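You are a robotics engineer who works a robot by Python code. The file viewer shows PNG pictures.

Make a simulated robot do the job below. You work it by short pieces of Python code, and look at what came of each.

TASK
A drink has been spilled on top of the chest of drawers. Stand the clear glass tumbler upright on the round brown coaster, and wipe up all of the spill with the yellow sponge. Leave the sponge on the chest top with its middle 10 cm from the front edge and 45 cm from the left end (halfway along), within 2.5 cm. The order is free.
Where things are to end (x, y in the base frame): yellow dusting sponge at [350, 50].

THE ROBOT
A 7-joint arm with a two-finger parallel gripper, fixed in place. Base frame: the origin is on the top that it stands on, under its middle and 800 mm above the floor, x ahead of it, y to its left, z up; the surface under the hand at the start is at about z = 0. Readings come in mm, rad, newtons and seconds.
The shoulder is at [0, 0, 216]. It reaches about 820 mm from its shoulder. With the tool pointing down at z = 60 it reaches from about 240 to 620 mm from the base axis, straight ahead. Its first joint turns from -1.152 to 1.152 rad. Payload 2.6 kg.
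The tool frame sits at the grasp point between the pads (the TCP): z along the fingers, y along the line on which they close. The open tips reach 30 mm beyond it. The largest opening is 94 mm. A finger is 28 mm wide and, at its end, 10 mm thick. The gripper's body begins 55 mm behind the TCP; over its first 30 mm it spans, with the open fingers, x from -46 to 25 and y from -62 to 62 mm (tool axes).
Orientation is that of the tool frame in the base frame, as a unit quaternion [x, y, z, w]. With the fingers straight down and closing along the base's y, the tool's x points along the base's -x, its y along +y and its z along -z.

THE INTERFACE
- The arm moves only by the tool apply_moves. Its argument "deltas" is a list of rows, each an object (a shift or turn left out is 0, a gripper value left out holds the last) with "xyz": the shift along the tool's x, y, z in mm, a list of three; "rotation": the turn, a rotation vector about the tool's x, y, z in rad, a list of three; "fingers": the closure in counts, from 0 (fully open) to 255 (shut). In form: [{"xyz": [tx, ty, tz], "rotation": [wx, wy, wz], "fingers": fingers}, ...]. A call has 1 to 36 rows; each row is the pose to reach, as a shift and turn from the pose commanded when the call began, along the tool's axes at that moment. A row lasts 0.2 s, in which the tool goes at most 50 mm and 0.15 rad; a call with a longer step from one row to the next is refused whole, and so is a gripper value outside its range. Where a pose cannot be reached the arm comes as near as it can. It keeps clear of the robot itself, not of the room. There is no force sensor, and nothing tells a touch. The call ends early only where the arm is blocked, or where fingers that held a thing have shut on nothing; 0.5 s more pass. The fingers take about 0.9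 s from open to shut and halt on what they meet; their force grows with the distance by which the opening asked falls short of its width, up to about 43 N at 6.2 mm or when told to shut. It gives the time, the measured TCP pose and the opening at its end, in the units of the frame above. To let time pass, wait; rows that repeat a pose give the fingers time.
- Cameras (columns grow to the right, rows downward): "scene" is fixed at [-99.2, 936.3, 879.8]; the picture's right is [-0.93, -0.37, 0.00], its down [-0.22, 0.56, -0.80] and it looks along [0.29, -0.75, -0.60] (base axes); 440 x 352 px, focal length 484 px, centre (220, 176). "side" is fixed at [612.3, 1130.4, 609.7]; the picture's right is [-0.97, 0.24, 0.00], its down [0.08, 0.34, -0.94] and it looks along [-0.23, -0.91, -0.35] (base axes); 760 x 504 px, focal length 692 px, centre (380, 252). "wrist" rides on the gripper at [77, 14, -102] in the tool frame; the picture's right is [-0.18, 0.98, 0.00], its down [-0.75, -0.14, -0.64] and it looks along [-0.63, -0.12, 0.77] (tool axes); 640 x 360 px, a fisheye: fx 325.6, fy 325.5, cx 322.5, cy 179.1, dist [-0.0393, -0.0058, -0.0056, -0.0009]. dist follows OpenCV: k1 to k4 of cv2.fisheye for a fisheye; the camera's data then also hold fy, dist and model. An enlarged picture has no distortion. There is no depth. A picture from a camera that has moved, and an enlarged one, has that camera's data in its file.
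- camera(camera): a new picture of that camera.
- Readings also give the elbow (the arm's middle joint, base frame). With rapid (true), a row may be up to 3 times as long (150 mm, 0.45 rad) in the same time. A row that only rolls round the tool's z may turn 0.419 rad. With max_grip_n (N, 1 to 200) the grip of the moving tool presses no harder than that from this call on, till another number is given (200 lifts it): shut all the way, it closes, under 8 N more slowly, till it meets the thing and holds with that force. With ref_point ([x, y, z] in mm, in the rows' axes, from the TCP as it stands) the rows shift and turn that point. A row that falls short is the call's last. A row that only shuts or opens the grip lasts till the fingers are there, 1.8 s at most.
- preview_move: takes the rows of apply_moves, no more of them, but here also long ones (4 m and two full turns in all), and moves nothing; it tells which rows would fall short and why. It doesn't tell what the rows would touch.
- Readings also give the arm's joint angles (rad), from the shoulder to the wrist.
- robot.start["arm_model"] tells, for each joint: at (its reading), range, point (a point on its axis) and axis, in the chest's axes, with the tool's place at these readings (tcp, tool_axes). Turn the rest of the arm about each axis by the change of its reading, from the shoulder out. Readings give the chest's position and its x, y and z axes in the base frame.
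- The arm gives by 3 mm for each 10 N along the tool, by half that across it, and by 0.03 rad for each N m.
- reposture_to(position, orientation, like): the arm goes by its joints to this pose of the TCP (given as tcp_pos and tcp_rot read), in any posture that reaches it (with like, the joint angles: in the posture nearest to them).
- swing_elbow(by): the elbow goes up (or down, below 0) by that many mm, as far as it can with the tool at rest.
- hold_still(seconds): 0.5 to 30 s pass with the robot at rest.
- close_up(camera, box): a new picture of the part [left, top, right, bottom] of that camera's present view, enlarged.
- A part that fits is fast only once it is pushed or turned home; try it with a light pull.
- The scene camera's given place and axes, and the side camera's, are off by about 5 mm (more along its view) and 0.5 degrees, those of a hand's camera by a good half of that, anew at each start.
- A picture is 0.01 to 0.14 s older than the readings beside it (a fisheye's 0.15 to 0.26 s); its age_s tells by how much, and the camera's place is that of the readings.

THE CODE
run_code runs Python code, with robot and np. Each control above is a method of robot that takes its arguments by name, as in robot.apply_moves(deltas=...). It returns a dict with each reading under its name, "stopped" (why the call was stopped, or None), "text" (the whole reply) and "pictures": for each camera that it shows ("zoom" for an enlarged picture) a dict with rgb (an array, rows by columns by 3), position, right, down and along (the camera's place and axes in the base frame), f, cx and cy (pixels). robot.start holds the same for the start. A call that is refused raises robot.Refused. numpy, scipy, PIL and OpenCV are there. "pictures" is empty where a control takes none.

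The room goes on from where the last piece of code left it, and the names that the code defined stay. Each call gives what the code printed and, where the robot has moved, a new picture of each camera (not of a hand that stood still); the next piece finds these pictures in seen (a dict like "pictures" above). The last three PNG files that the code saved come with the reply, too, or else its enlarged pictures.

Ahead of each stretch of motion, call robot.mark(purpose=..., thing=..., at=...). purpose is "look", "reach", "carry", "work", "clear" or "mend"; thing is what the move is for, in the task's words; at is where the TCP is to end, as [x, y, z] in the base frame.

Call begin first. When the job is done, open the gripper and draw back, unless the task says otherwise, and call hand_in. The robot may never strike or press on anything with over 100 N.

Request:
begin()

```text
The code runs in /workdir/runs/start0.
time_s: 0.0
tcp_pos: [259.9, -221.2, 234.0]
tcp_rot: [0.0, 1.0, 0.0, 0.0]
width: 94.0
joint angles: [0.665, 0.051, -0.038, 1.902, -0.398, 1.405, -1.105]
elbow: [31.5, -28.4, 525.2]
chest position: [0.9, -0.0, 216.1]
chest axes: [[1.0, 0.0, 0.0], [0.0, 1.0, 0.0], [0.0, 0.0, 1.0]]
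at 0 s; pictures: scene, wrist, side
```

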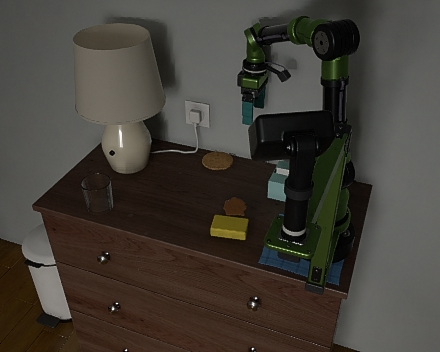

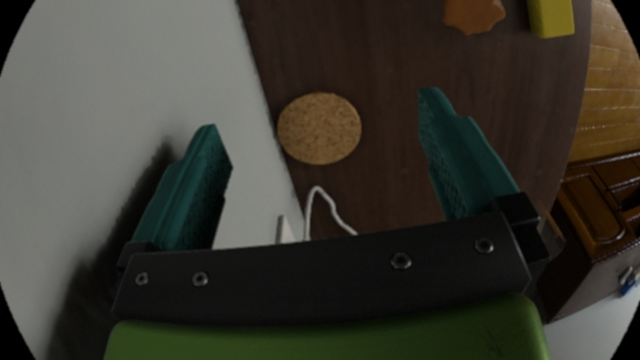

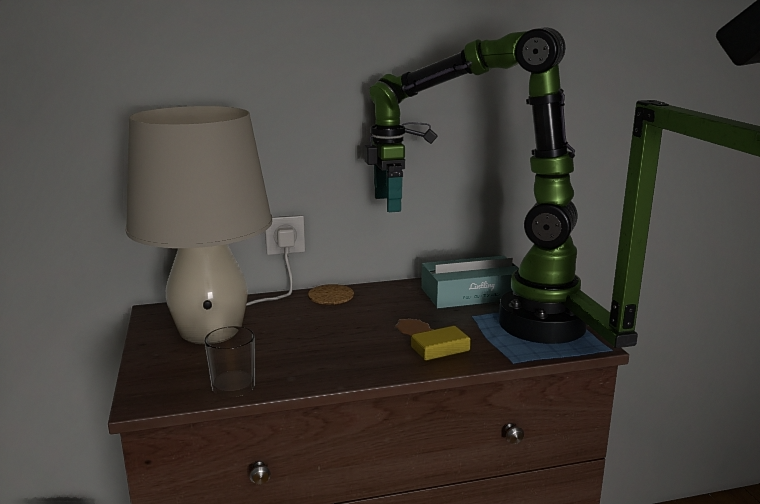

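```python
print({k:v for k,v in robot.start.items() if k not in('pictures',)})
import cv2
from PIL import Image
P=robot.start['pictures']
for k,p in P.items(): print(k,{a:b for a,b in p.items() if a!='rgb'})
z1=robot.close_up(camera='side',box=[180,300,300,410])['pictures']['zoom']
z2=robot.close_up(camera='side',box=[370,290,500,376])['pictures']['zoom']
z3=robot.close_up(camera='side',box=[270,255,390,335])['pictures']['zoom']
print({a:b for a,b in z1.items() if a!='rgb'},z1['rgb'].shape)
```

```text
{'stopped': None, 'text': 'time_s: 0.0\ntcp_pos: [259.9, -221.2, 234.0]\ntcp_rot: [0.0, 1.0, 0.0, 0.0]\nwidth: 94.0\njoint angles: [0.665, 0.051, -0.038, 1.902, -0.398, 1.405, -1.105]\nelbow: [31.5, -28.4, 525.2]\nchest position: [0.9, -0.0, 216.1]\nchest axes: [[1.0, 0.0, 0.0], [0.0, 1.0, 0.0], [0.0, 0.0, 1.0]]', 'time_s': 0.0, 'tcp_pos': [259.9, -221.2, 234.0], 'tcp_rot': [0.0, 1.0, 0.0, 0.0], 'width': 94.0, 'joint angles': [0.665, 0.051, -0.038, 1.902, -0.398, 1.405, -1.105], 'elbow': [31.5, -28.4, 525.2], 'chest position': [0.9, -0.0, 216.1], 'chest axes': [[1.0, 0.0, 0.0], [0.0, 1.0, 0.0], [0.0, 0.0, 1.0]], 'arm_model': {'at': [0.66549, 0.05149, -0.03892, 1.90311, -0.39828, 1.40447, -1.10567], 'range': [[-1.11701, 1.11701], [-1.46608, 2.05949], [-2.56563, 2.56563], [0.03491, 2.56563], [-2.86234, 2.86234], [-2.86234, 2.86234], [-3.00197, 3.00197]], 'point': [[0.0, 0.0, -116.0], [0.0, 0.0, 0.0], [3.8, -3.0, 92.9], [33.7, -27.8, 308.2], [111.7, -94.1, 296.8], [260.5, -220.9, 217.9], [260.5, -220.9, 152.9]], 'axis': [[0.0, 0.0, -1.0], [0.6175, 0.7866, 0.0], [0.0404, -0.0317, 0.9987], [0.6476, 0.762, -0.002], [0.7061, -0.6011, -0.3743], [0.7739, 0.3884, -0.5002], [0.0, 0.0, -1.0]], 'slides': [False, False, False, False, False, False, False], 'tcp': [260.5, -220.9, 17.9],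 'tool_axes': [[-1.0, -0.0001, 0.0], [-0.0001, 1.0, 0.0], [0.0, 0.0, -1.0]]}}
scene {'position': array([-99.2, 936.3, 879.8]), 'right': array([-0.9308, -0.3656,  0.    ]), 'down': array([-0.219 ,  0.5574, -0.8008]), 'along': array([ 0.2928, -0.7454, -0.5989]), 'f': 483.6, 'cx': 220.0, 'cy': 176.0, 'age_s': 0.099}
wrist {'position': array([ 182. , -207.7,  334.9]), 'right': array([0.1843, 0.9829, 0.0016]), 'down': array([ 0.7536, -0.1423,  0.6418]), 'along': array([ 0.6311, -0.1171, -0.7669]), 'f': 325.6, 'cx': 322.5, 'cy': 179.1, 'fy': 325.5, 'dist': array([-0.0393, -0.0058, -0.0056, -0.0009]), 'model': 'fisheye', 'age_s': 0.227}
side {'position': array([ 612.3, 1130.4,  609.7]), 'right': array([-0.9706,  0.2407,  0.    ]), 'down': array([ 0.0833,  0.336 , -0.9382]), 'along': array([-0.2258, -0.9106, -0.3461]), 'f': 692.4, 'cx': 380.0, 'cy': 252.0, 'age_s': 0.083}
{'position': array([ 612.3, 1130.4,  609.7]), 'right': array([-0.9706,  0.2407,  0.    ]), 'down': array([ 0.0833,  0.336 , -0.9382]), 'along': array([-0.2258, -0.9106, -0.3461]), 'f': 3172.3, 'cx': 1021.5, 'cy': -219.9, 'age_s': 0.083} (504, 760, 3)
at 0 s; pictures: 002_zoom.png, 003_zoom.png, 004_zoom.png
```

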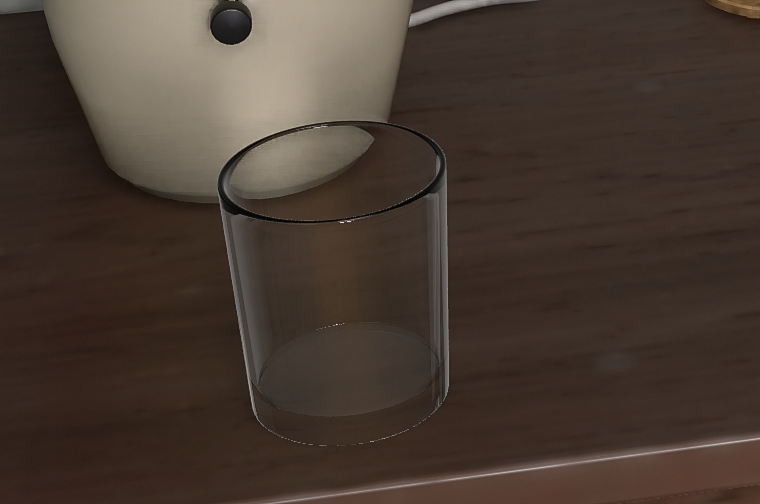

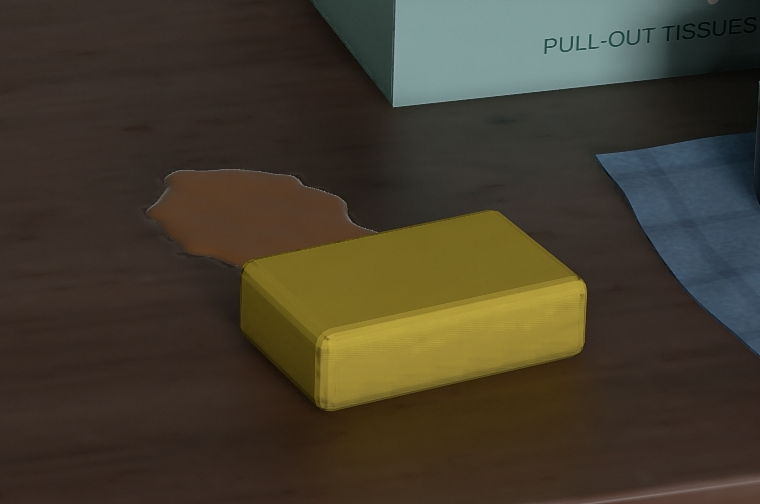

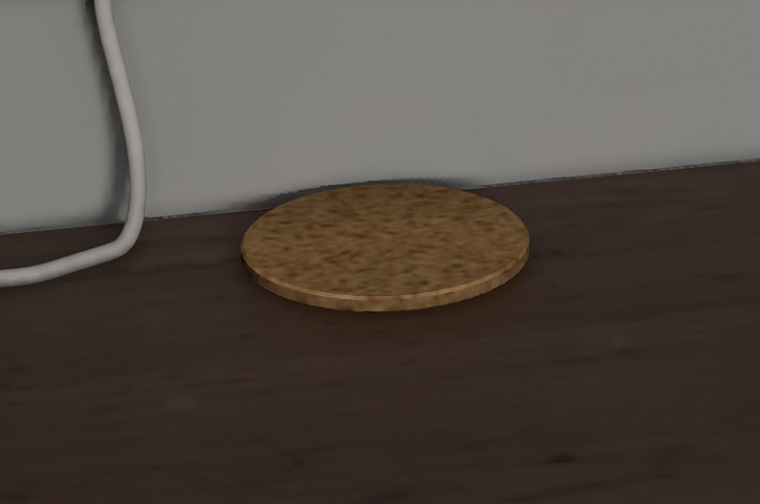

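```python
s1=robot.close_up(camera='scene',box=[60,160,140,224])['pictures']['zoom']
s2=robot.close_up(camera='scene',box=[192,186,272,250])['pictures']['zoom']
s3=robot.close_up(camera='scene',box=[178,128,258,192])['pictures']['zoom']
print(s1['rgb'].shape)
```

```text
(352, 440, 3)
at 0 s; pictures: 005_zoom.png, 006_zoom.png, 007_zoom.png
```

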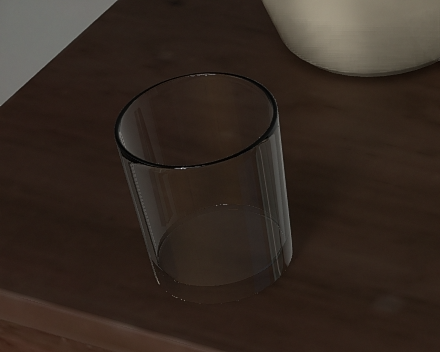

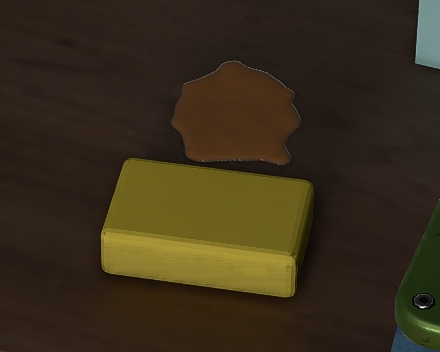

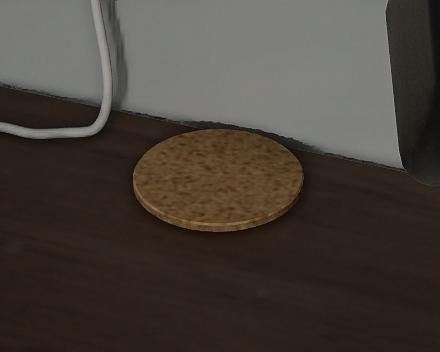

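```python
w1=robot.close_up(camera='wrist',box=[240,80,400,180])['pictures']['zoom']
w2=robot.close_up(camera='wrist',box=[420,0,600,100])['pictures']['zoom']
print({a:b for a,b in w1.items() if a!='rgb'},w1['rgb'].shape)
print({a:b for a,b in w2.items() if a!='rgb'},w2['rgb'].shape)
z4=robot.close_up(camera='side',box=[310,60,480,240])['pictures']['zoom']
```

```text
{'position': array([ 182. , -207.7,  334.9]), 'right': array([0.1843, 0.9829, 0.0016]), 'down': array([ 0.7536, -0.1423,  0.6418]), 'along': array([ 0.6311, -0.1171, -0.7669]), 'f': 1226.5, 'cx': 330.2, 'cy': 516.8, 'age_s': 0.227} (640, 640, 3)
{'position': array([ 182. , -207.7,  334.9]), 'right': array([0.1843, 0.9829, 0.0016]), 'down': array([ 0.7536, -0.1423,  0.6418]), 'along': array([ 0.6311, -0.1171, -0.7669]), 'f': 502.1, 'cx': -159.4, 'cy': 642.4, 'age_s': 0.227} (640, 640, 3)
at 0 s; pictures: 008_zoom.png, 009_zoom.png, 010_zoom.png
```

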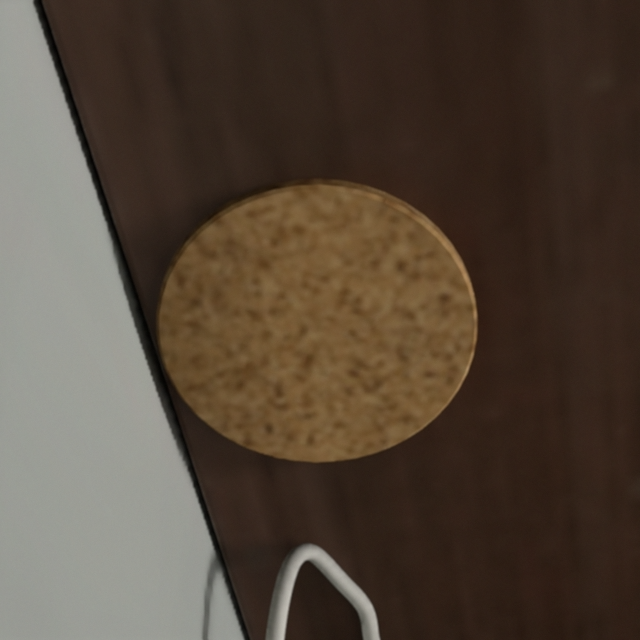

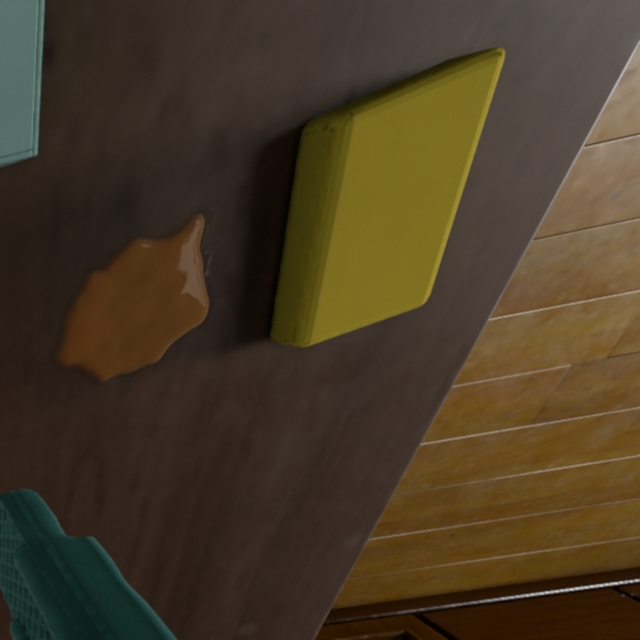

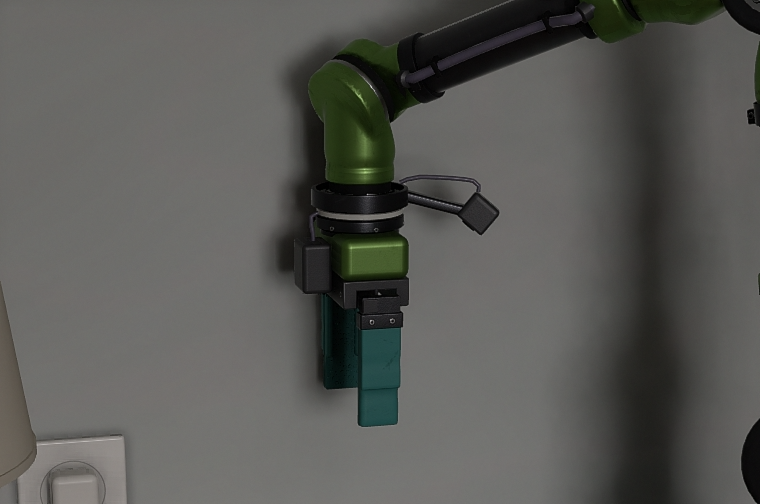

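```python
def ray(p,u,v):
    if p.get('model')=='fisheye':
        K=np.array([[p['f'],0,p['cx']],[0,p['fy'],p['cy']],[0,0,1.]])
        x,y=cv2.fisheye.undistortPoints(np.array([[[u,v]]],float),K,np.array(p['dist']))[0,0]
    else: x,y=(u-p['cx'])/p['f'],(v-p['cy'])/p['f']
    d=p['along']+x*p['right']+y*p['down']; return np.array(p['position'],float),d/np.linalg.norm(d)
def onz(p,u,v,z=0):
    o,d=ray(p,u,v); return o+d*(z-o[2])/d[2]
def proj(p,X):
    X=np.atleast_2d(X)-p['position']; x,y,z=X@p['right'],X@p['down'],X@p['along']
    if p.get('model')=='fisheye':
        r=np.hypot(x,y); th=np.arctan2(r,z); k=p['dist']; td=th*(1+k[0]*th**2+k[1]*th**4+k[2]*th**6+k[3]*th**8)
        return np.c_[p['cx']+p['f']*td*x/r,p['cy']+p['fy']*td*y/r]
    return np.c_[p['cx']+p['f']*x/z,p['cy']+p['f']*y/z]
def tri(*obs):
    A=np.zeros((3,3));b=np.zeros(3);rs=[]
    for p,u,v in obs:
        o,d=ray(p,u,v);M=np.eye(3)-np.outer(d,d);A+=M;b+=M@o;rs.append((o,M))
    X=np.linalg.solve(A,b); return X.round(1),[round(float(np.linalg.norm(M@(X-o))),1) for o,M in rs]
np.set_printoptions(precision=2,suppress=True)
print('glass rim',tri((z1,332,172),(s1,197,121)))
print('glass bottom', onz(z1,351,392),onz(s1,224,257))
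print('coaster',tri((z3,386,241),(s3,218,177),(w1,317,324)),onz(z3,386,241,6),onz(s3,218,177,6),onz(w1,317,324,6))
print('sponge top corners')
for a,b,c in [((243,264),(126,158),(305,346)),((321,337),(102,232),(428,303)),((586,281),(296,256),(503,50)),((494,210),(313,181),(347,118))]:
    print(tri((z2,*a),(s2,*b),(w2,*c)),tri((z2,*a),(s2,*b)), onz(z2,*a,30),onz(s2,*b,30),onz(w2,*c,30))
print('sponge bottom',tri((z2,322,412),(s2,103,272)),tri((z2,584,352),(s2,294,298)))
print('spill')
for u,v in [(232,61),(295,92),(301,122),(289,164),(188,158),(171,122),(184,84)]: print(onz(s2,u,v))
for u,v in [(57,358),(92,272),(135,238),(203,213),(209,315),(158,361),(103,381)]: print(onz(w2,u,v))
print('back edge',onz(w1,45,0),onz(w1,250,635),onz(z3,760,160),onz(z3,0,235))
print('front edge',onz(w2,640,45),onz(w2,310,635),onz(P['side'],110,423),onz(P['side'],628,353),onz(P['scene'],33,205),onz(P['scene'],349,292))
print('tissue',onz(z2,394,106),onz(s2,416,63),onz(P['side'],422,291))
print('lamp',tri((P['side'],189,115),(P['scene'],111,37)),tri((P['side'],208,305),(P['scene'],112,153)))
print('finger',tri((z4,378,425),(P['scene'],247,124)))
```

```text
glass rim (array([604.7,  79.5,  77.1]), [5.6, 5.6])
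glass bottom [607.    93.16   0.  ] [589.26  97.09   0.  ]
coaster (array([ 378.7, -249. ,   -5.2]), [4.3, 6.9, 3.0]) [ 383.92 -232.62    6.  ] [ 365.41 -226.08    6.  ] [ 375.54 -247.61    6.  ]
sponge top corners
(array([276.5,  30.4,  20.9]), [3.0, 6.0, 3.4]) (array([275.1,  23. ,  15.1]), [3.5, 3.5]) [283.6   44.23  30.  ] [266.16  43.08  30.  ] [277.04  25.71  30.  ]
(array([267.1,  84.4,  21.8]), [3.4, 6.1, 3.2]) (array([265.8,  76.6,  15.5]), [3.6, 3.6]) [274.33  95.92  30.  ] [257.14  95.44  30.  ] [267.79  79.43  30.  ]
(array([175.9,  67.6,  21.6]), [2.4, 5.3, 3.4]) (array([173.7,  60.3,  16.1]), [2.6, 2.6]) [183.77  80.81  30.  ] [167.68  77.67  30.  ] [179.02  62.24  30.  ]
(array([186. ,  13.8,  21. ]), [3.5, 5.8, 3.1]) (array([184.2,   5.1,  14.9]), [3.4, 3.4]) [194.73  27.33  30.  ] [176.96  25.82  30.  ] [188.35   9.54  30.  ]
sponge bottom (array([265.3,  77.4, -10. ]), [3.4, 3.4]) (array([173.4,  62. ,  -8.9]), [3.2, 3.2])
spill
[256.08 -79.51   0.  ]
[217.27 -67.73   0.  ]
[206.72 -46.45   0.  ]
[201.88 -13.93   0.  ]
[250.26   0.24   0.  ]
[268.1  -22.34   0.  ]
[272.7  -52.85   0.  ]
[266.09 -92.94   0.  ]
[227.24 -78.01   0.  ]
[216.51 -57.9    0.  ]
[212.48 -25.8    0.  ]
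[259.75 -10.63   0.  ]
[278.77 -33.94   0.  ]
[284.   -64.43   0.  ]
back edge [ 269.37 -299.9     0.  ] [ 510.5  -300.35    0.  ] [ 236.81 -285.7     0.  ] [ 511.42 -283.71    0.  ]
front edge [188.11 146.74   0.  ] [524.43 139.74   0.  ] [795.12 158.05   0.  ] [-96.3  151.54   0.  ] [770.63 160.29   0.  ] [-108.12  147.45    0.  ]
tissue [ 179.58 -117.09    0.  ] [ 166.21 -113.04   -0.  ] [ 184.41 -210.02    0.  ]
lamp (array([ 639.9, -135.9,  407.4]), [8.2, 8.2]) (array([637.2, -57.1,  78.9]), [5.5, 5.5])
finger (array([ 257.1, -172.8,  195.2]), [4.0, 4.0])
at 0 s; pictures: none, as the robot has not moved
```

```python
def cu(cam,box): return robot.close_up(camera=cam,box=box)['pictures']['zoom']
def bright(a,g=0.6): return (255*(a/255.)**g).astype(np.uint8)
c1=cu('side',[60,385,186,468]); c2=cu('side',[560,310,686,393]); c3=cu('side',[80,270,206,353]); c4=cu('side',[330,145,456,228])
d1=cu('scene',[5,175,78,233]); d2=cu('scene',[305,260,378,318]); d3=cu('scene',[330,160,403,218]); d4=cu('scene',[218,75,291,133])
Image.fromarray(bright(np.vstack([np.hstack([c1['rgb'],c2['rgb']]),np.hstack([c3['rgb'],c4['rgb']])]))).save('a.png')
Image.fromarray(bright(np.vstack([np.hstack([d1['rgb'],d2['rgb']]),np.hstack([d3['rgb'],d4['rgb']])]))).save('b.png')
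```

```text
at 0 s; pictures: a.png, b.png
```

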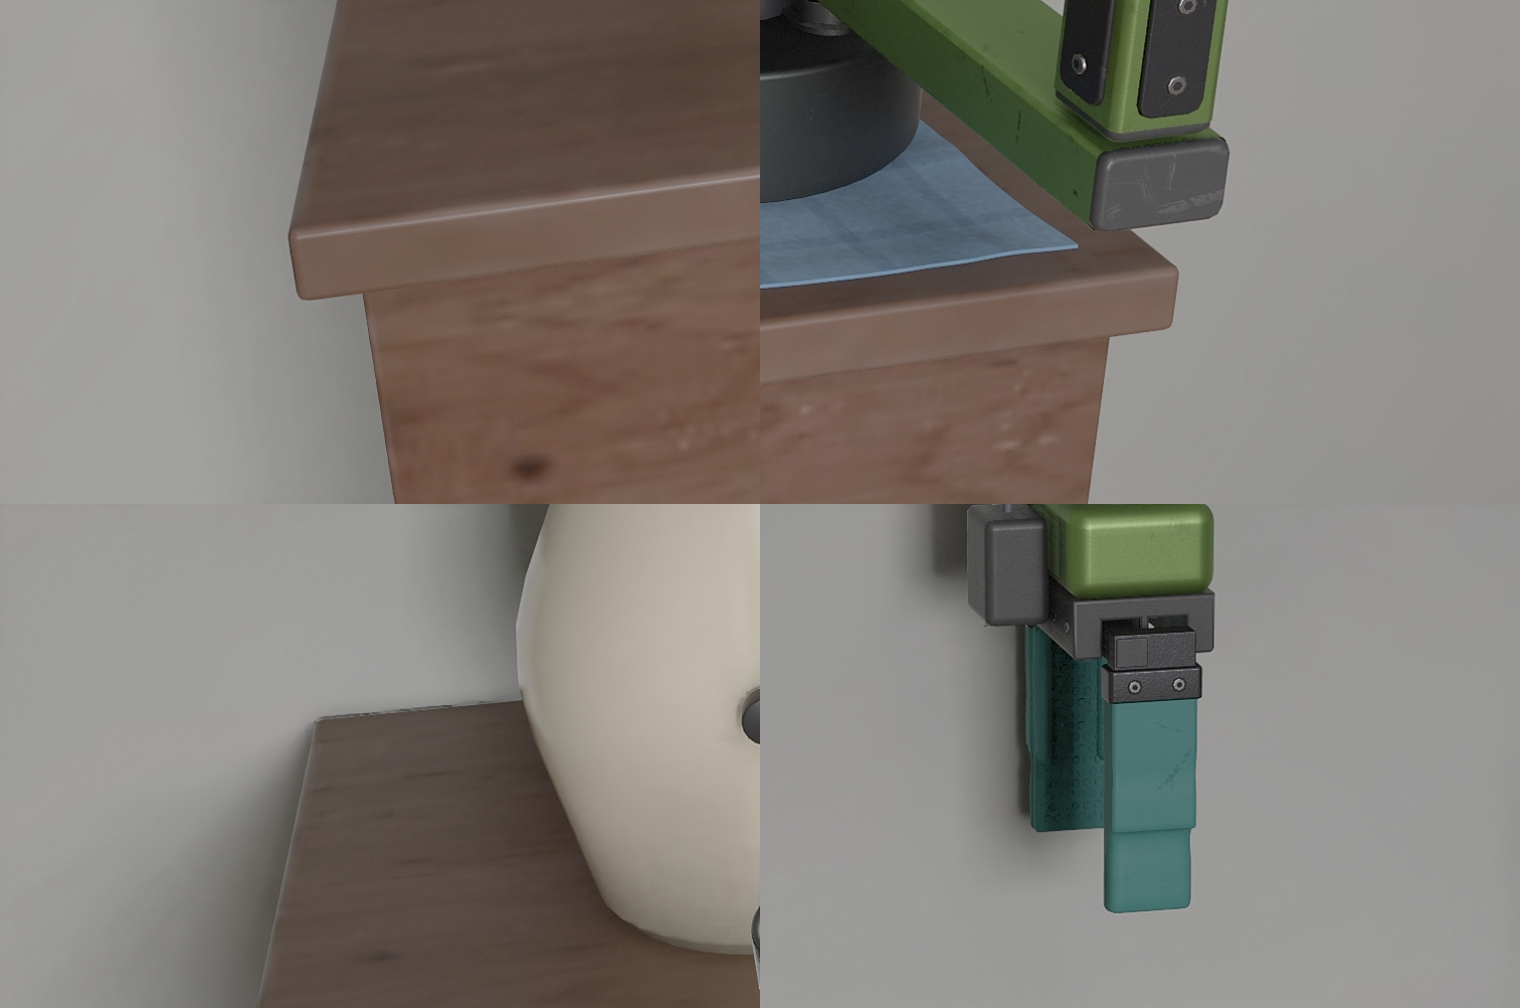

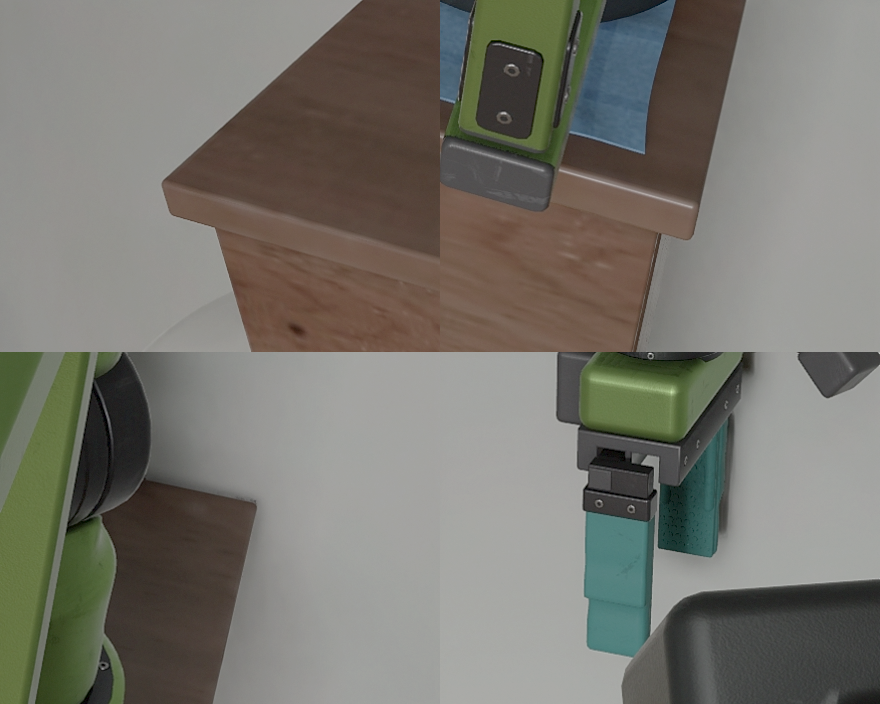

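```python
from scipy.optimize import least_squares
from scipy.spatial.transform import Rotation as Ro, Slerp
def corr(p,c):
    R=Ro.from_rotvec(c[3:]).as_matrix(); q=dict(p); q['position']=p['position']+c[:3]
    for k in('right','down','along'): q[k]=R@p[k]
    return q
# (cam idx, pic, u,v, known point)
known=[(0,c1,288,234,(800,150,0)),(0,c2,420,268,(-100,150,0)),(0,c3,314,216,(800,-300,0)),(0,c4,388,407,(259.9,-164.2,204)),(0,c4,274,328,(273.9,-268.2,204)),
(1,d1,161,183,(800,150,0)),(1,d2,258,206,(-100,150,0)),(1,d3,257,150,(-100,-300,0)),(1,d4,146,297,(273.9,-164.2,204)),(1,d4,276,206,(245.9,-268.2,204)),(1,d4,218,196,(273.9,-268.2,204))]
free=[[(0,z2,243,264),(1,s2,126,158),(2,w2,305,346)],[(0,z2,321,337),(1,s2,102,232),(2,w2,428,303)],[(0,z2,586,281),(1,s2,296,256),(2,w2,503,50)],[(0,z2,494,210),(1,s2,313,181),(2,w2,347,118)],
[(0,z3,386,240),(1,s3,218,177),(2,w1,317,324)],[(0,z1,332,172),(1,s1,197,121)],[(0,c4,375,183),(1,d4,159,151)],[(0,c4,419,180),(1,d4,191,157)],[(0,c2,318,245),(1,d2,206,153)],[(0,c2,417,86),(1,d2,64,117)],[(0,z2,394,106),(1,s2,416,63)]]
X0=np.array([tri(*[o[1:] for o in f])[0] for f in free])
def res(x):
    C=x[:18].reshape(3,6); X=x[18:].reshape(-1,3); r=[]
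    def e(i,p,u,v,Y):
        o,d=ray(corr(p,C[i]),u,v); w=np.array(Y)-o; return w-d*(w@d)
    for i,p,u,v,Y in known: r+=list(e(i,p,u,v,Y)/1.0)
    for f,Y in zip(free,X):
        for i,p,u,v in f: r+=list(e(i,p,u,v,Y)/1.0)
    for p,u,v,y in[(w1,45,0,-300),(w1,250,635,-300),(w2,640,45,148.5),(w2,310,635,148.5)]: r.append((onz(corr(p,C[2]),u,v)[1]-y)/1.5)
    for i,s in enumerate([1,1,.5]): r+=list(C[i,:3]/(5*s))+list(C[i,3:]/(0.009*s))
    return np.array(r)
so=least_squares(res,np.r_[np.zeros(18),X0.ravel()],x_scale='jac')
C=so.x[:18].reshape(3,6); print(C[:,:3],np.degrees(C[:,3:])); print(so.x[18:].reshape(-1,3)); print(so.fun.round(1))
S=lambda p:corr(p,C[0]); Sc=lambda p:corr(p,C[1]); W0=lambda p:corr(p,C[2])
def circ(pts):
    pts=np.array(pts)[:,:2]; A=np.c_[2*pts,np.ones(len(pts))]; s=np.linalg.lstsq(A,(pts**2).sum(1),rcond=None)[0]; return s[:2],np.sqrt(s[2]+s[:2]@s[:2])
zr=so.x[18:].reshape(-1,3)[5,2]
print('rim',circ([onz(S(z1),u,v,zr) for u,v in[(218,187),(447,160),(345,121),(320,223),(250,143),(420,199)]]))
print('rim',circ([onz(Sc(s1),u,v,zr) for u,v in[(114,130),(278,112),(205,73),(185,169)]]))
print('bot',circ([onz(S(z1),u,v,0) for u,v in[(252,412),(280,437),(335,446),(400,433),(449,392)]]))
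print('coaster',circ([onz(W0(w1),u,v,6) for u,v in[(158,330),(477,320),(320,183),(320,462)]]),circ([onz(S(z3),u,v,6) for u,v in[(242,245),(530,236),(386,183),(380,297)]]))
sp1=np.array([onz(Sc(s2),u,v) for u,v in [(232,61),(295,92),(301,122),(289,164),(188,158),(171,122),(184,84)]]);print(sp1)
sp2=np.array([onz(W0(w2),u,v) for u,v in [(57,358),(92,272),(135,238),(203,213),(209,315),(158,361),(103,381)]]);print(sp2)
print('sponge bottom',tri((S(z2),322,412),(Sc(s2),103,272)),tri((S(z2),584,352),(Sc(s2),294,298)))
l1=cu('side',[60,90,340,360]);l2=cu('scene',[40,10,240,180]);t1=cu('side',[400,235,530,320])
```

```text
[[-0.45 -1.49  1.86]
 [-1.04 10.07  4.3 ]
 [ 0.36  0.04  2.16]] [[-0.11 -0.13 -0.07]
 [-0.37 -0.52  0.01]
 [ 0.05 -0.38  0.32]]
[[ 279.89   30.85   27.43]
 [ 270.48   84.82   27.94]
 [ 179.34   67.3    27.08]
 [ 189.5    13.46   26.99]
 [ 381.57 -246.39    4.64]
 [ 606.35   89.6    92.28]
 [ 267.51 -157.33  283.81]
 [ 252.57 -157.24  283.79]
 [ -76.18  132.34    1.29]
 [ -30.37  233.53  108.91]
 [ 177.3  -123.93    0.94]]
[ 0.8  0.3 -0.2  0.  -0.3  0.5  0.1 -0.3  0.8 -0.8  0.4 -0.7 -0.8  0.4
 -0.6  0.7 -0.3  1.  -0.6 -0.1  0.1 -0.9 -1.   1.4 -0.4  0.1 -0.5  1.6
  0.8 -0.7  0.2  0.5 -0.7  0.2 -0.1  0.2 -0.1  0.1 -0.2 -0.   0.   0.
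 -0.4  0.1 -0.  -0.  -0.   0.   0.5 -0.1  0.   0.6 -0.4  0.3 -0.   0.3
 -0.4 -0.5  0.1  0.1 -0.2 -0.   0.2  0.4  0.2 -0.1 -0.2 -0.2 -0.1  0.4
  0.2 -0.5 -0.7 -0.6  0.4  0.3  0.4  0.1 -0.2  0.2 -0.4  0.2 -0.2  0.4
  0.1 -0.1  0.2 -0.1  0.1 -0.2  0.  -0.   0.1 -0.   0.  -0.1  0.1 -0.1
  0.1 -0.1  0.1 -0.1  0.2 -0.3  0.3 -0.2  0.3 -0.3  0.  -0.   0.  -0.
  0.  -0.   0.1  0.4  0.8 -1.  -0.1 -0.3  0.4 -0.2 -0.2 -0.1 -0.2  2.
  0.9 -0.7 -1.   0.   0.1  0.   0.9  0.2 -1.5  1.2]
rim (array([606.07,  87.34]), np.float64(40.19256685758591))
rim (array([606.57,  89.54]), np.float64(39.86497614634035))
bot (array([606.55,  84.79]), np.float64(35.8030358488288))
coaster (array([ 384.12, -247.16]), np.float64(50.33530365833586)) (array([ 381.1 , -246.12]), np.float64(49.648690440966696))
[[269.13 -91.76  -0.  ]
 [229.53 -79.29   0.  ]
 [218.72 -57.41   0.  ]
 [213.71 -24.09   0.  ]
 [262.97 -10.08   0.  ]
 [281.22 -33.37   0.  ]
 [286.01 -64.64   0.  ]]
[[268.78 -91.19   0.  ]
 [229.48 -76.45   0.  ]
 [218.55 -56.27   0.  ]
 [214.3  -23.95   0.  ]
 [261.93  -8.2    0.  ]
 [281.27 -31.55   0.  ]
 [286.72 -62.27   0.  ]]
sponge bottom (array([270.3,  85.3,   2.5]), [0.0, 0.0]) (array([178.9,  69.2,   2.6]), [0.0, 0.0])
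at 0 s; pictures: 019_zoom.png, 020_zoom.png, 021_zoom.png
```

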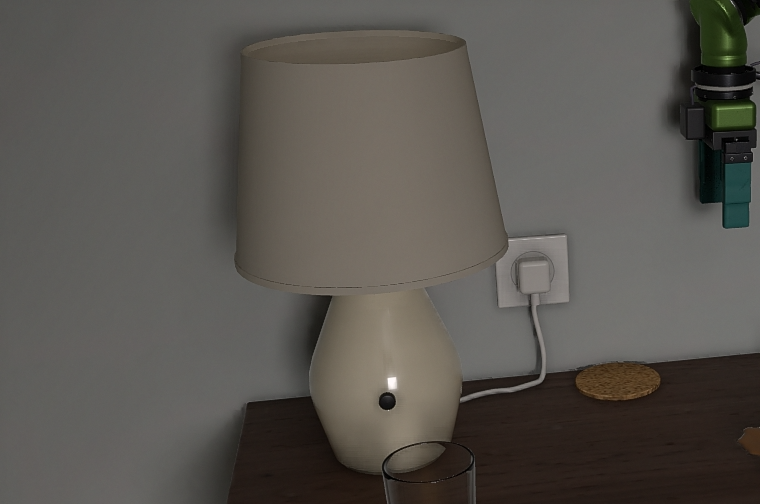

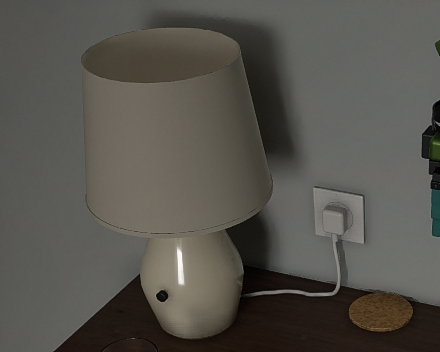

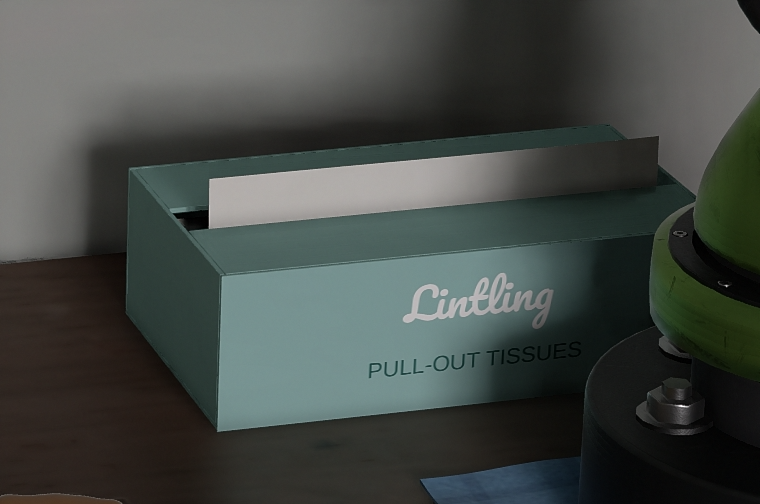

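```python
print('shade top',tri((S(l1),354,47),(Sc(l2),161,55)),'shade bottom',tri((S(l1),371,254),(Sc(l2),179,193)))
zb=tri((S(l1),371,254),(Sc(l2),179,193))[0][2]
print(circ([onz(S(l1),u,v,zb) for u,v in[(235,265),(370,294),(508,247),(290,290),(460,278)]]))
print('tissue',onz(S(t1),218,431),onz(S(t1),126,314),[onz(S(t1),221,275,z) for z in(55,60,65)])
print('plug',tri((S(l1),535,277),(Sc(l2),333,222)))
R0=Ro.from_quat([0,1,0,0])
def ori(yaw,tilt=0,roll=0):
    # yaw: heading of the hand's front; tilt>0: fingers point forward along that heading
    return Ro.from_euler('z',yaw,degrees=True)*Ro.from_euler('y',-tilt,degrees=True)*Ro.from_euler('x',roll,degrees=True)*R0
cmd=[np.array(robot.start['tcp_pos']),R0]
def rows_of(poses,base=None):
    p0,r0=base or cmd; out=[]
    for t in poses:
        d={'xyz':[float(a) for a in r0.inv().apply(np.array(t[0],float)-p0)],'rotation':[float(a) for a in (r0.inv()*t[1]).as_rotvec()]}
        if len(t)>2 and t[2] is not None: d['fingers']=int(round(t[2]))
        out.append(d)
    return out
def prev(poses): print(robot.preview_move(deltas=rows_of(poses))['text'])
prev([((232,49.5,110),ori(10.8)),((232,49.5,37),ori(10.8)),((250,20,35),ori(0)),((250,-100,35),ori(0)),((350,50,37),ori(0))])
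prev([((240,51,110),ori(10.8)),((240,51,37),ori(10.8)),((260,20,35),ori(0)),((260,-100,35),ori(0)),((350,50,37),ori(0)),((350,50,120),ori(0)),((570,88,140),ori(0,25)),((606,88,68),ori(0,25)),((590,88,120),ori(0,25)),((420,-100,120),ori(-50,25)),((383,-247,100),ori(-80,25)),((383,-247,74),ori(-80,25)),((378,-210,170),ori(-80,25))])
```

```text
shade top (array([ 640. , -129.9,  419.3]), [0.8, 0.8]) shade bottom (array([ 643.3, -131. ,  216.9]), [0.0, 0.0])
(array([ 638.6 , -144.14]), np.float64(131.7656764906633))
tissue [ 177.   -125.35    0.  ] [ 177.38 -235.43    0.  ] [array([ 173.11, -138.15,   55.  ]), array([ 177.06, -126.77,   60.  ]), array([ 181.  , -115.38,   65.  ])]
plug (array([ 469.1, -270.4,  131.4]), [0.1, 0.1])
every row is in reach
every row is in reach
at 0 s; pictures: scene, wrist, side
```

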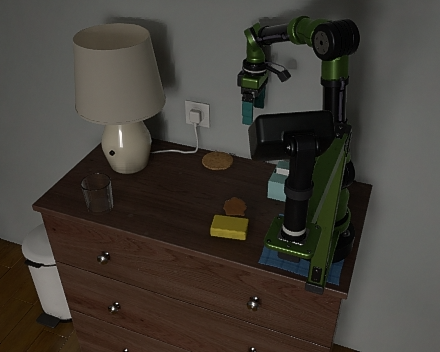

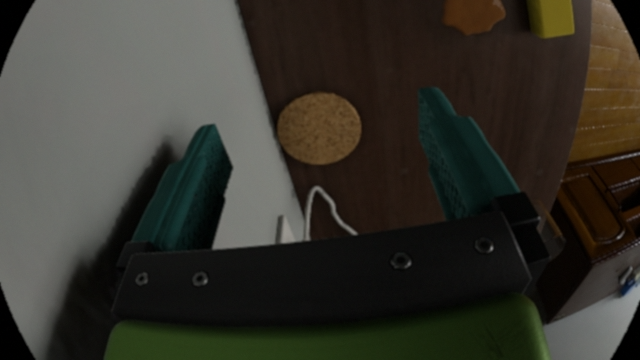

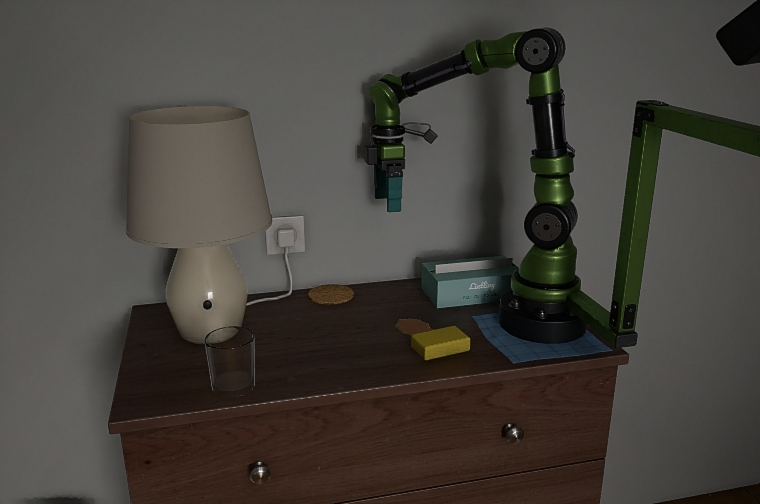

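```python
from scipy.interpolate import PchipInterpolator
def plan(wps,v=200,w=0.55,fingers=None,ramp=0.4):
    pts=np.array([cmd[0]]+[np.array(p,float) for p,_ in wps]); rs=[cmd[1]]+[r for _,r in wps]
    rv=np.array([(r*cmd[1].inv()).as_rotvec() for r in rs])
    seg=np.maximum(np.linalg.norm(np.diff(pts,axis=0),axis=1)/v,np.linalg.norm(np.diff(rv,axis=0),axis=1)/w)
    s=np.r_[0,np.cumsum(seg)]; f=PchipInterpolator(s,np.c_[pts,rv])
    ss=np.linspace(0,s[-1],600); q=f(ss); dq=np.diff(q,axis=0)
    L=np.r_[0,np.cumsum(np.maximum(np.linalg.norm(dq[:,:3],axis=1)/v,np.linalg.norm(dq[:,3:],axis=1)/w))]
    n=max(2,int(np.ceil((L[-1]+ramp)/0.2))); T=n*0.2; t=np.linspace(0,T,n*20+1)
    vel=np.clip(np.minimum(t,T-t)/ramp,0,1); d=np.r_[0,np.cumsum((vel[1:]+vel[:-1])/2)]; d=d/d[-1]*L[-1]
    q=f(np.interp(d[20::20],L,ss))
    return [(a[:3],Ro.from_rotvec(a[3:])*cmd[1],fingers) for a in q]
def run(poses,**kw):
    global last
    last=robot.apply_moves(deltas=rows_of(poses),**kw)
    print(last['text'])
    if last['stopped'] is None: cmd[0],cmd[1]=np.array(poses[-1][0],float),poses[-1][1]
    else: cmd[0],cmd[1]=np.array(last['tcp_pos']),Ro.from_quat(last['tcp_rot']); print('STOPPED',last['stopped'])
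    return last
ps=plan([((255,-70,190),ori(6)),((234,40,125),ori(10.8)),((232,49.5,90),ori(10.8))],v=220)
prev(ps)
robot.mark(purpose='reach',thing='yellow sponge',at=[232,49.5,37])
run(ps);
```

```text
every row is in reach
time_s: 2.6
tcp_pos: [230.7, 49.5, 89.8]
tcp_rot: [-0.092, 0.996, -0.002, -0.001]
width: 94.0
joint angles: [0.239, 0.021, 0.457, 2.499, -0.208, 0.726, -0.136]
elbow: [33.2, 2.7, 523.5]
joints allow a turn about the tool's z of: [3.142, -2.793]
chest position: [0.9, -0.0, 216.1]
chest axes: [[1.0, 0.0, 0.0], [0.0, 1.0, 0.0], [0.0, 0.0, 1.0]]
at 3 s; pictures: scene, wrist, side
```

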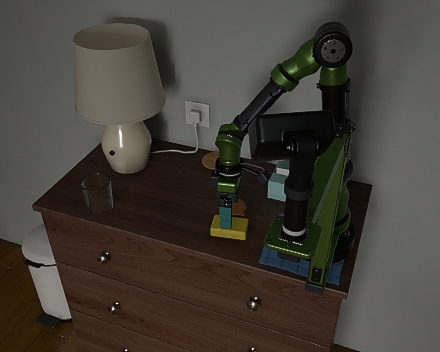

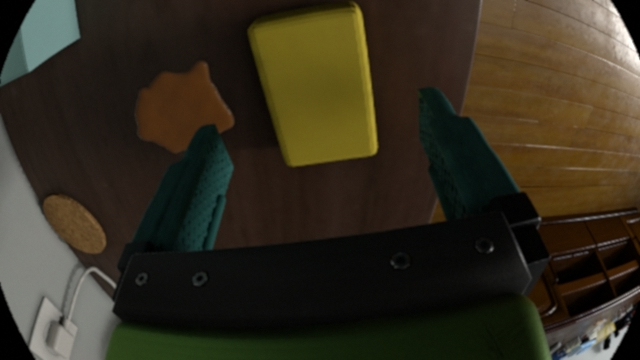

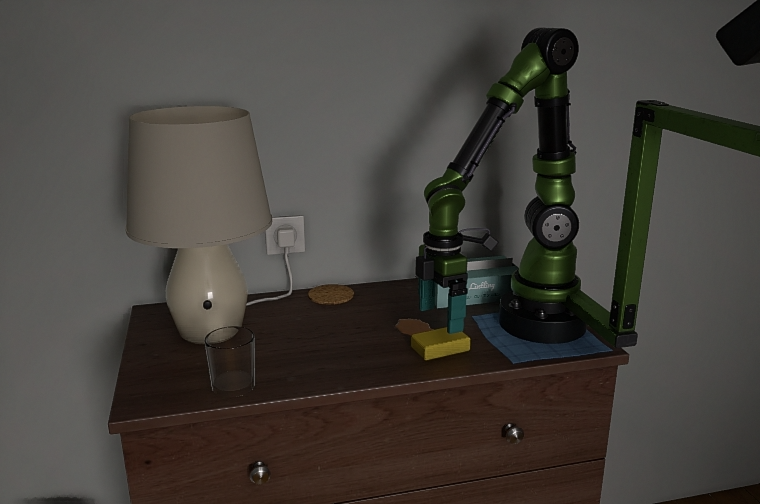

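```python
def Wc(p):
    # apply start correction in camera frame
    A0=np.c_[P['wrist']['right'],P['wrist']['down'],P['wrist']['along']]; A=np.c_[p['right'],p['down'],p['along']]
    M=A@A0.T; return corr(p,np.r_[M@C[2,:3],M@C[2,3:]])
wa=seen['wrist']
for q in (wa,Wc(wa)):
    pts=np.array([onz(q,u,v,27.5) for u,v in[(288,166),(378,154),(359,3),(248,25)]]);print(pts,pts.mean(0))
    print(np.array([onz(q,u,v,0) for u,v in[(204,61),(234,123),(139,137),(140,91),(163,72),(178,153)]]))
e1=cu('side',[385,270,511,370]); e2=cu('scene',[192,180,272,250])
```

```text
[[279.08  26.51  27.5 ]
 [269.27  83.32  27.5 ]
 [176.54  66.53  27.5 ]
 [187.34  10.45  27.5 ]] [228.06  46.7   27.5 ]
[[214.6  -27.51   0.  ]
 [262.27 -13.19   0.  ]
 [270.32 -96.27  -0.  ]
 [231.09 -82.55   0.  ]
 [218.97 -59.45   0.  ]
 [286.96 -64.1    0.  ]]
[[282.89  27.29  27.5 ]
 [272.62  85.07  27.5 ]
 [178.2   67.37  27.5 ]
 [189.47  10.56  27.5 ]] [230.8   47.57  27.5 ]
[[217.4  -27.6    0.  ]
 [265.78 -12.94   0.  ]
 [274.36 -97.08   0.  ]
 [234.41 -83.24  -0.  ]
 [222.   -59.9    0.  ]
 [291.16 -64.47   0.  ]]
at 3 s; pictures: 028_zoom.png, 029_zoom.png
```

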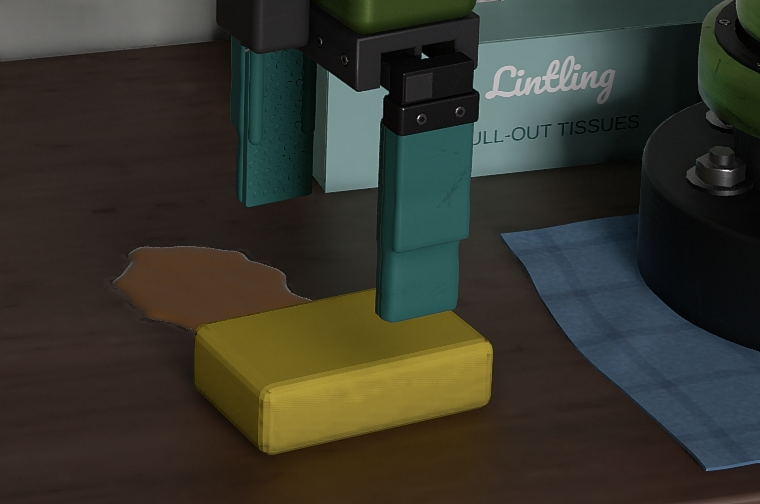

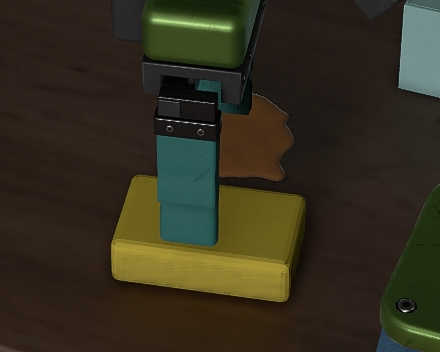

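```python
ps=plan([((231,48.3,38),ori(10.8))],v=120)
ps.append((ps[-1][0],ps[-1][1],255))
robot.mark(purpose='reach',thing='yellow sponge',at=[231,48.3,38])
run(ps,max_grip_n=18);
e1=cu('side',[385,270,511,370]); e2=cu('scene',[192,180,272,250])
```

```text
time_s: 8.4
tcp_pos: [230.6, 49.9, 37.6]
tcp_rot: [-0.093, 0.996, -0.001, 0.0]
width: 29.7
joint angles: [0.168, 0.227, 0.398, 2.538, -0.351, 0.468, 0.129]
elbow: [94.8, -5.1, 510.9]
joints allow a turn about the tool's z of: [3.665, -3.84]
chest position: [0.9, -0.0, 216.1]
chest axes: [[1.0, 0.0, 0.0], [0.0, 1.0, 0.0], [0.0, 0.0, 1.0]]
at 8 s; pictures: scene, wrist, side, 031_zoom.png, 032_zoom.png
```

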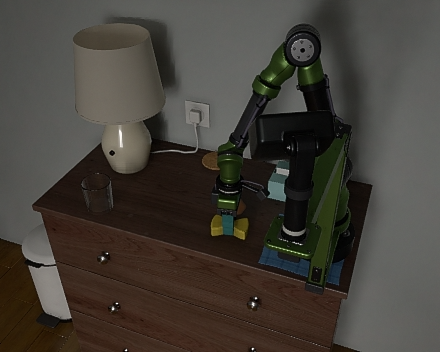

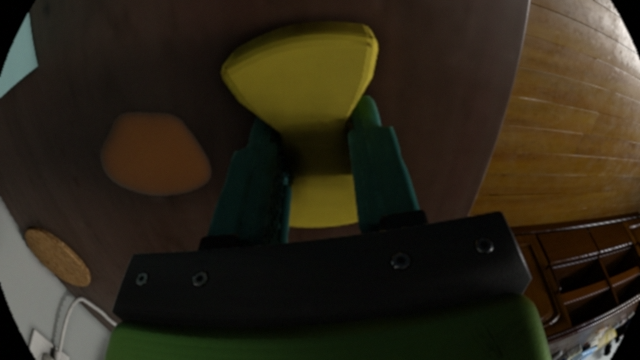

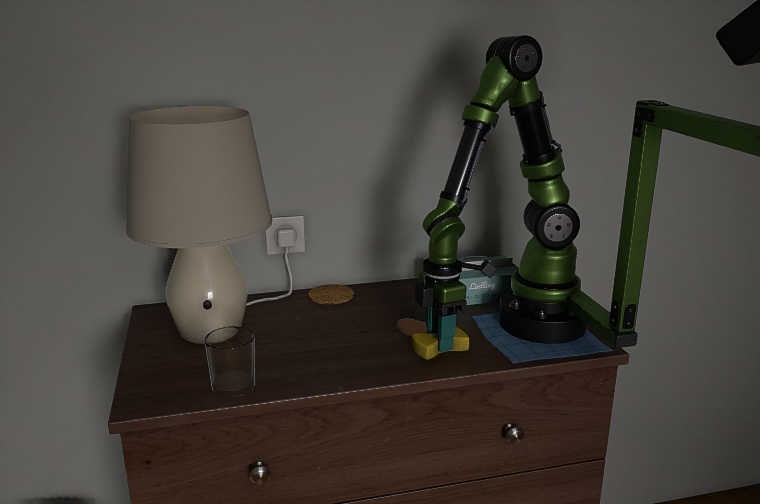

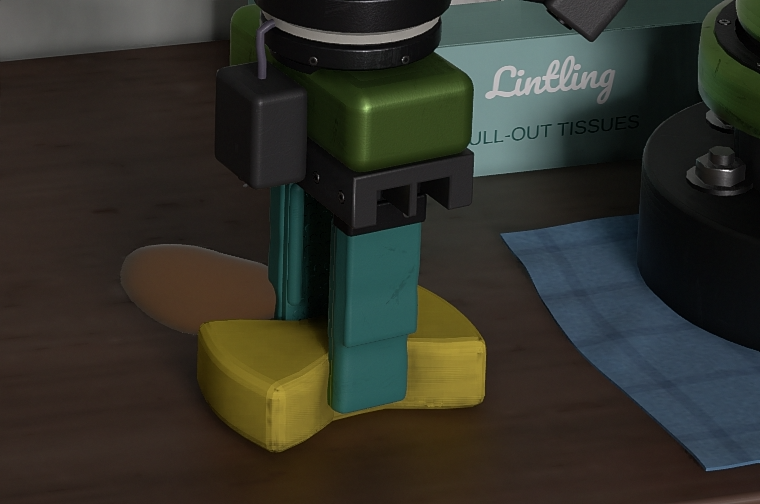

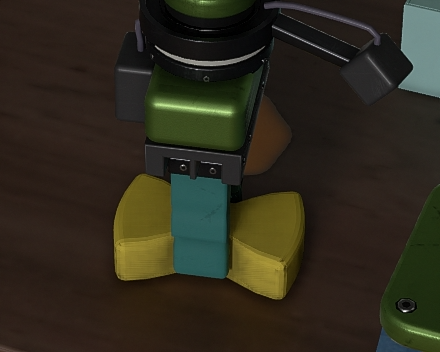

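```python
wb=seen['wrist']
for q in (wb,Wc(wb)):
    print(np.array([onz(q,u,v,0) for u,v in[(122,113),(175,115),(210,170),(200,188),(160,196),(120,186),(101,158)]]))
print(np.array([onz(S(e1),u,v,0) for u,v in[(121,275),(130,252),(165,244),(220,251),(268,266),(150,315),(195,334)]]))
prev([((246,25,36),ori(4)),((251,0,35.5),ori(0)),((251,-50,35.5),ori(0)),((251,-105,35.5),ori(0))])
```

```text
[[220.81 -63.34   0.  ]
 [225.09 -28.61   0.  ]
 [261.94 -15.89   0.  ]
 [275.8  -25.78   0.  ]
 [283.23 -57.34   0.  ]
 [275.04 -88.14   0.  ]
 [251.23 -94.38   0.  ]]
[[223.88 -64.46   0.  ]
 [228.09 -29.17   0.  ]
 [265.73 -16.14   0.  ]
 [279.99 -26.17   0.  ]
 [287.73 -58.32   0.  ]
 [279.45 -89.67   0.  ]
 [255.1  -95.99   0.  ]]
[[280.16 -71.4    0.  ]
 [271.18 -90.57   0.  ]
 [255.56 -94.2    0.  ]
 [235.96 -82.54  -0.  ]
 [221.43 -64.75   0.  ]
 [278.5  -35.03  -0.  ]
 [266.19 -15.42   0.  ]]
every row is in reach
at 8 s; pictures: scene, wrist, side
```

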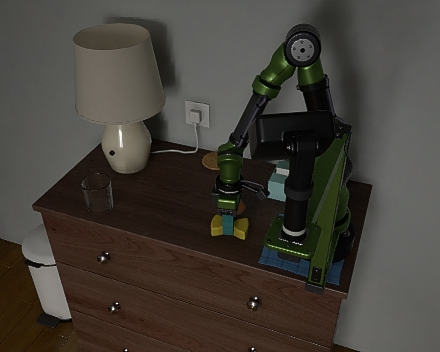

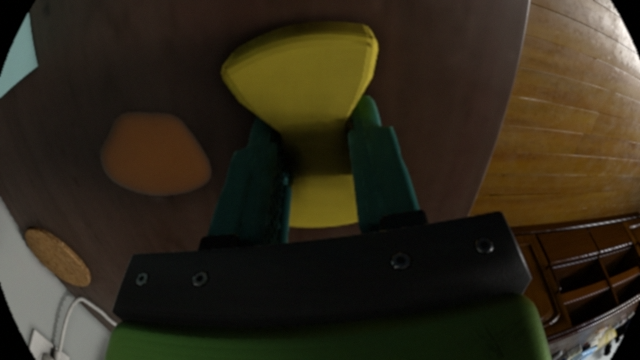

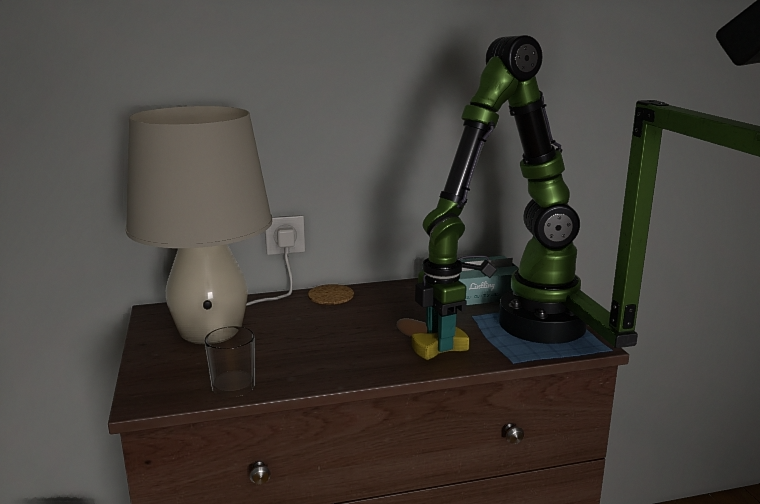

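```python
ps=plan([((246,32,36.5),ori(4)),((252,10,35),ori(0)),((252,-50,35),ori(0)),((252,-115,35),ori(0))],v=38,fingers=135)
print(len(ps))
robot.mark(purpose='work',thing='spill, wiped with the yellow sponge',at=[252,-115,35])
run(ps);
e1=cu('side',[360,262,486,362]); e2=cu('scene',[192,160,282,240])
```

```text
25
time_s: 13.5
tcp_pos: [252.7, -115.0, 35.4]
tcp_rot: [0.0, 1.0, 0.003, -0.001]
width: 45.3
joint angles: [0.66, 0.314, 0.253, 2.391, -0.304, 0.529, -0.401]
elbow: [101.4, -69.3, 500.4]
joints allow a turn about the tool's z of: [5.76, -2.967]
chest position: [0.9, -0.0, 216.1]
chest axes: [[1.0, 0.0, 0.0], [0.0, 1.0, 0.0], [0.0, 0.0, 1.0]]
at 14 s; pictures: scene, wrist, side, 037_zoom.png, 038_zoom.png
```

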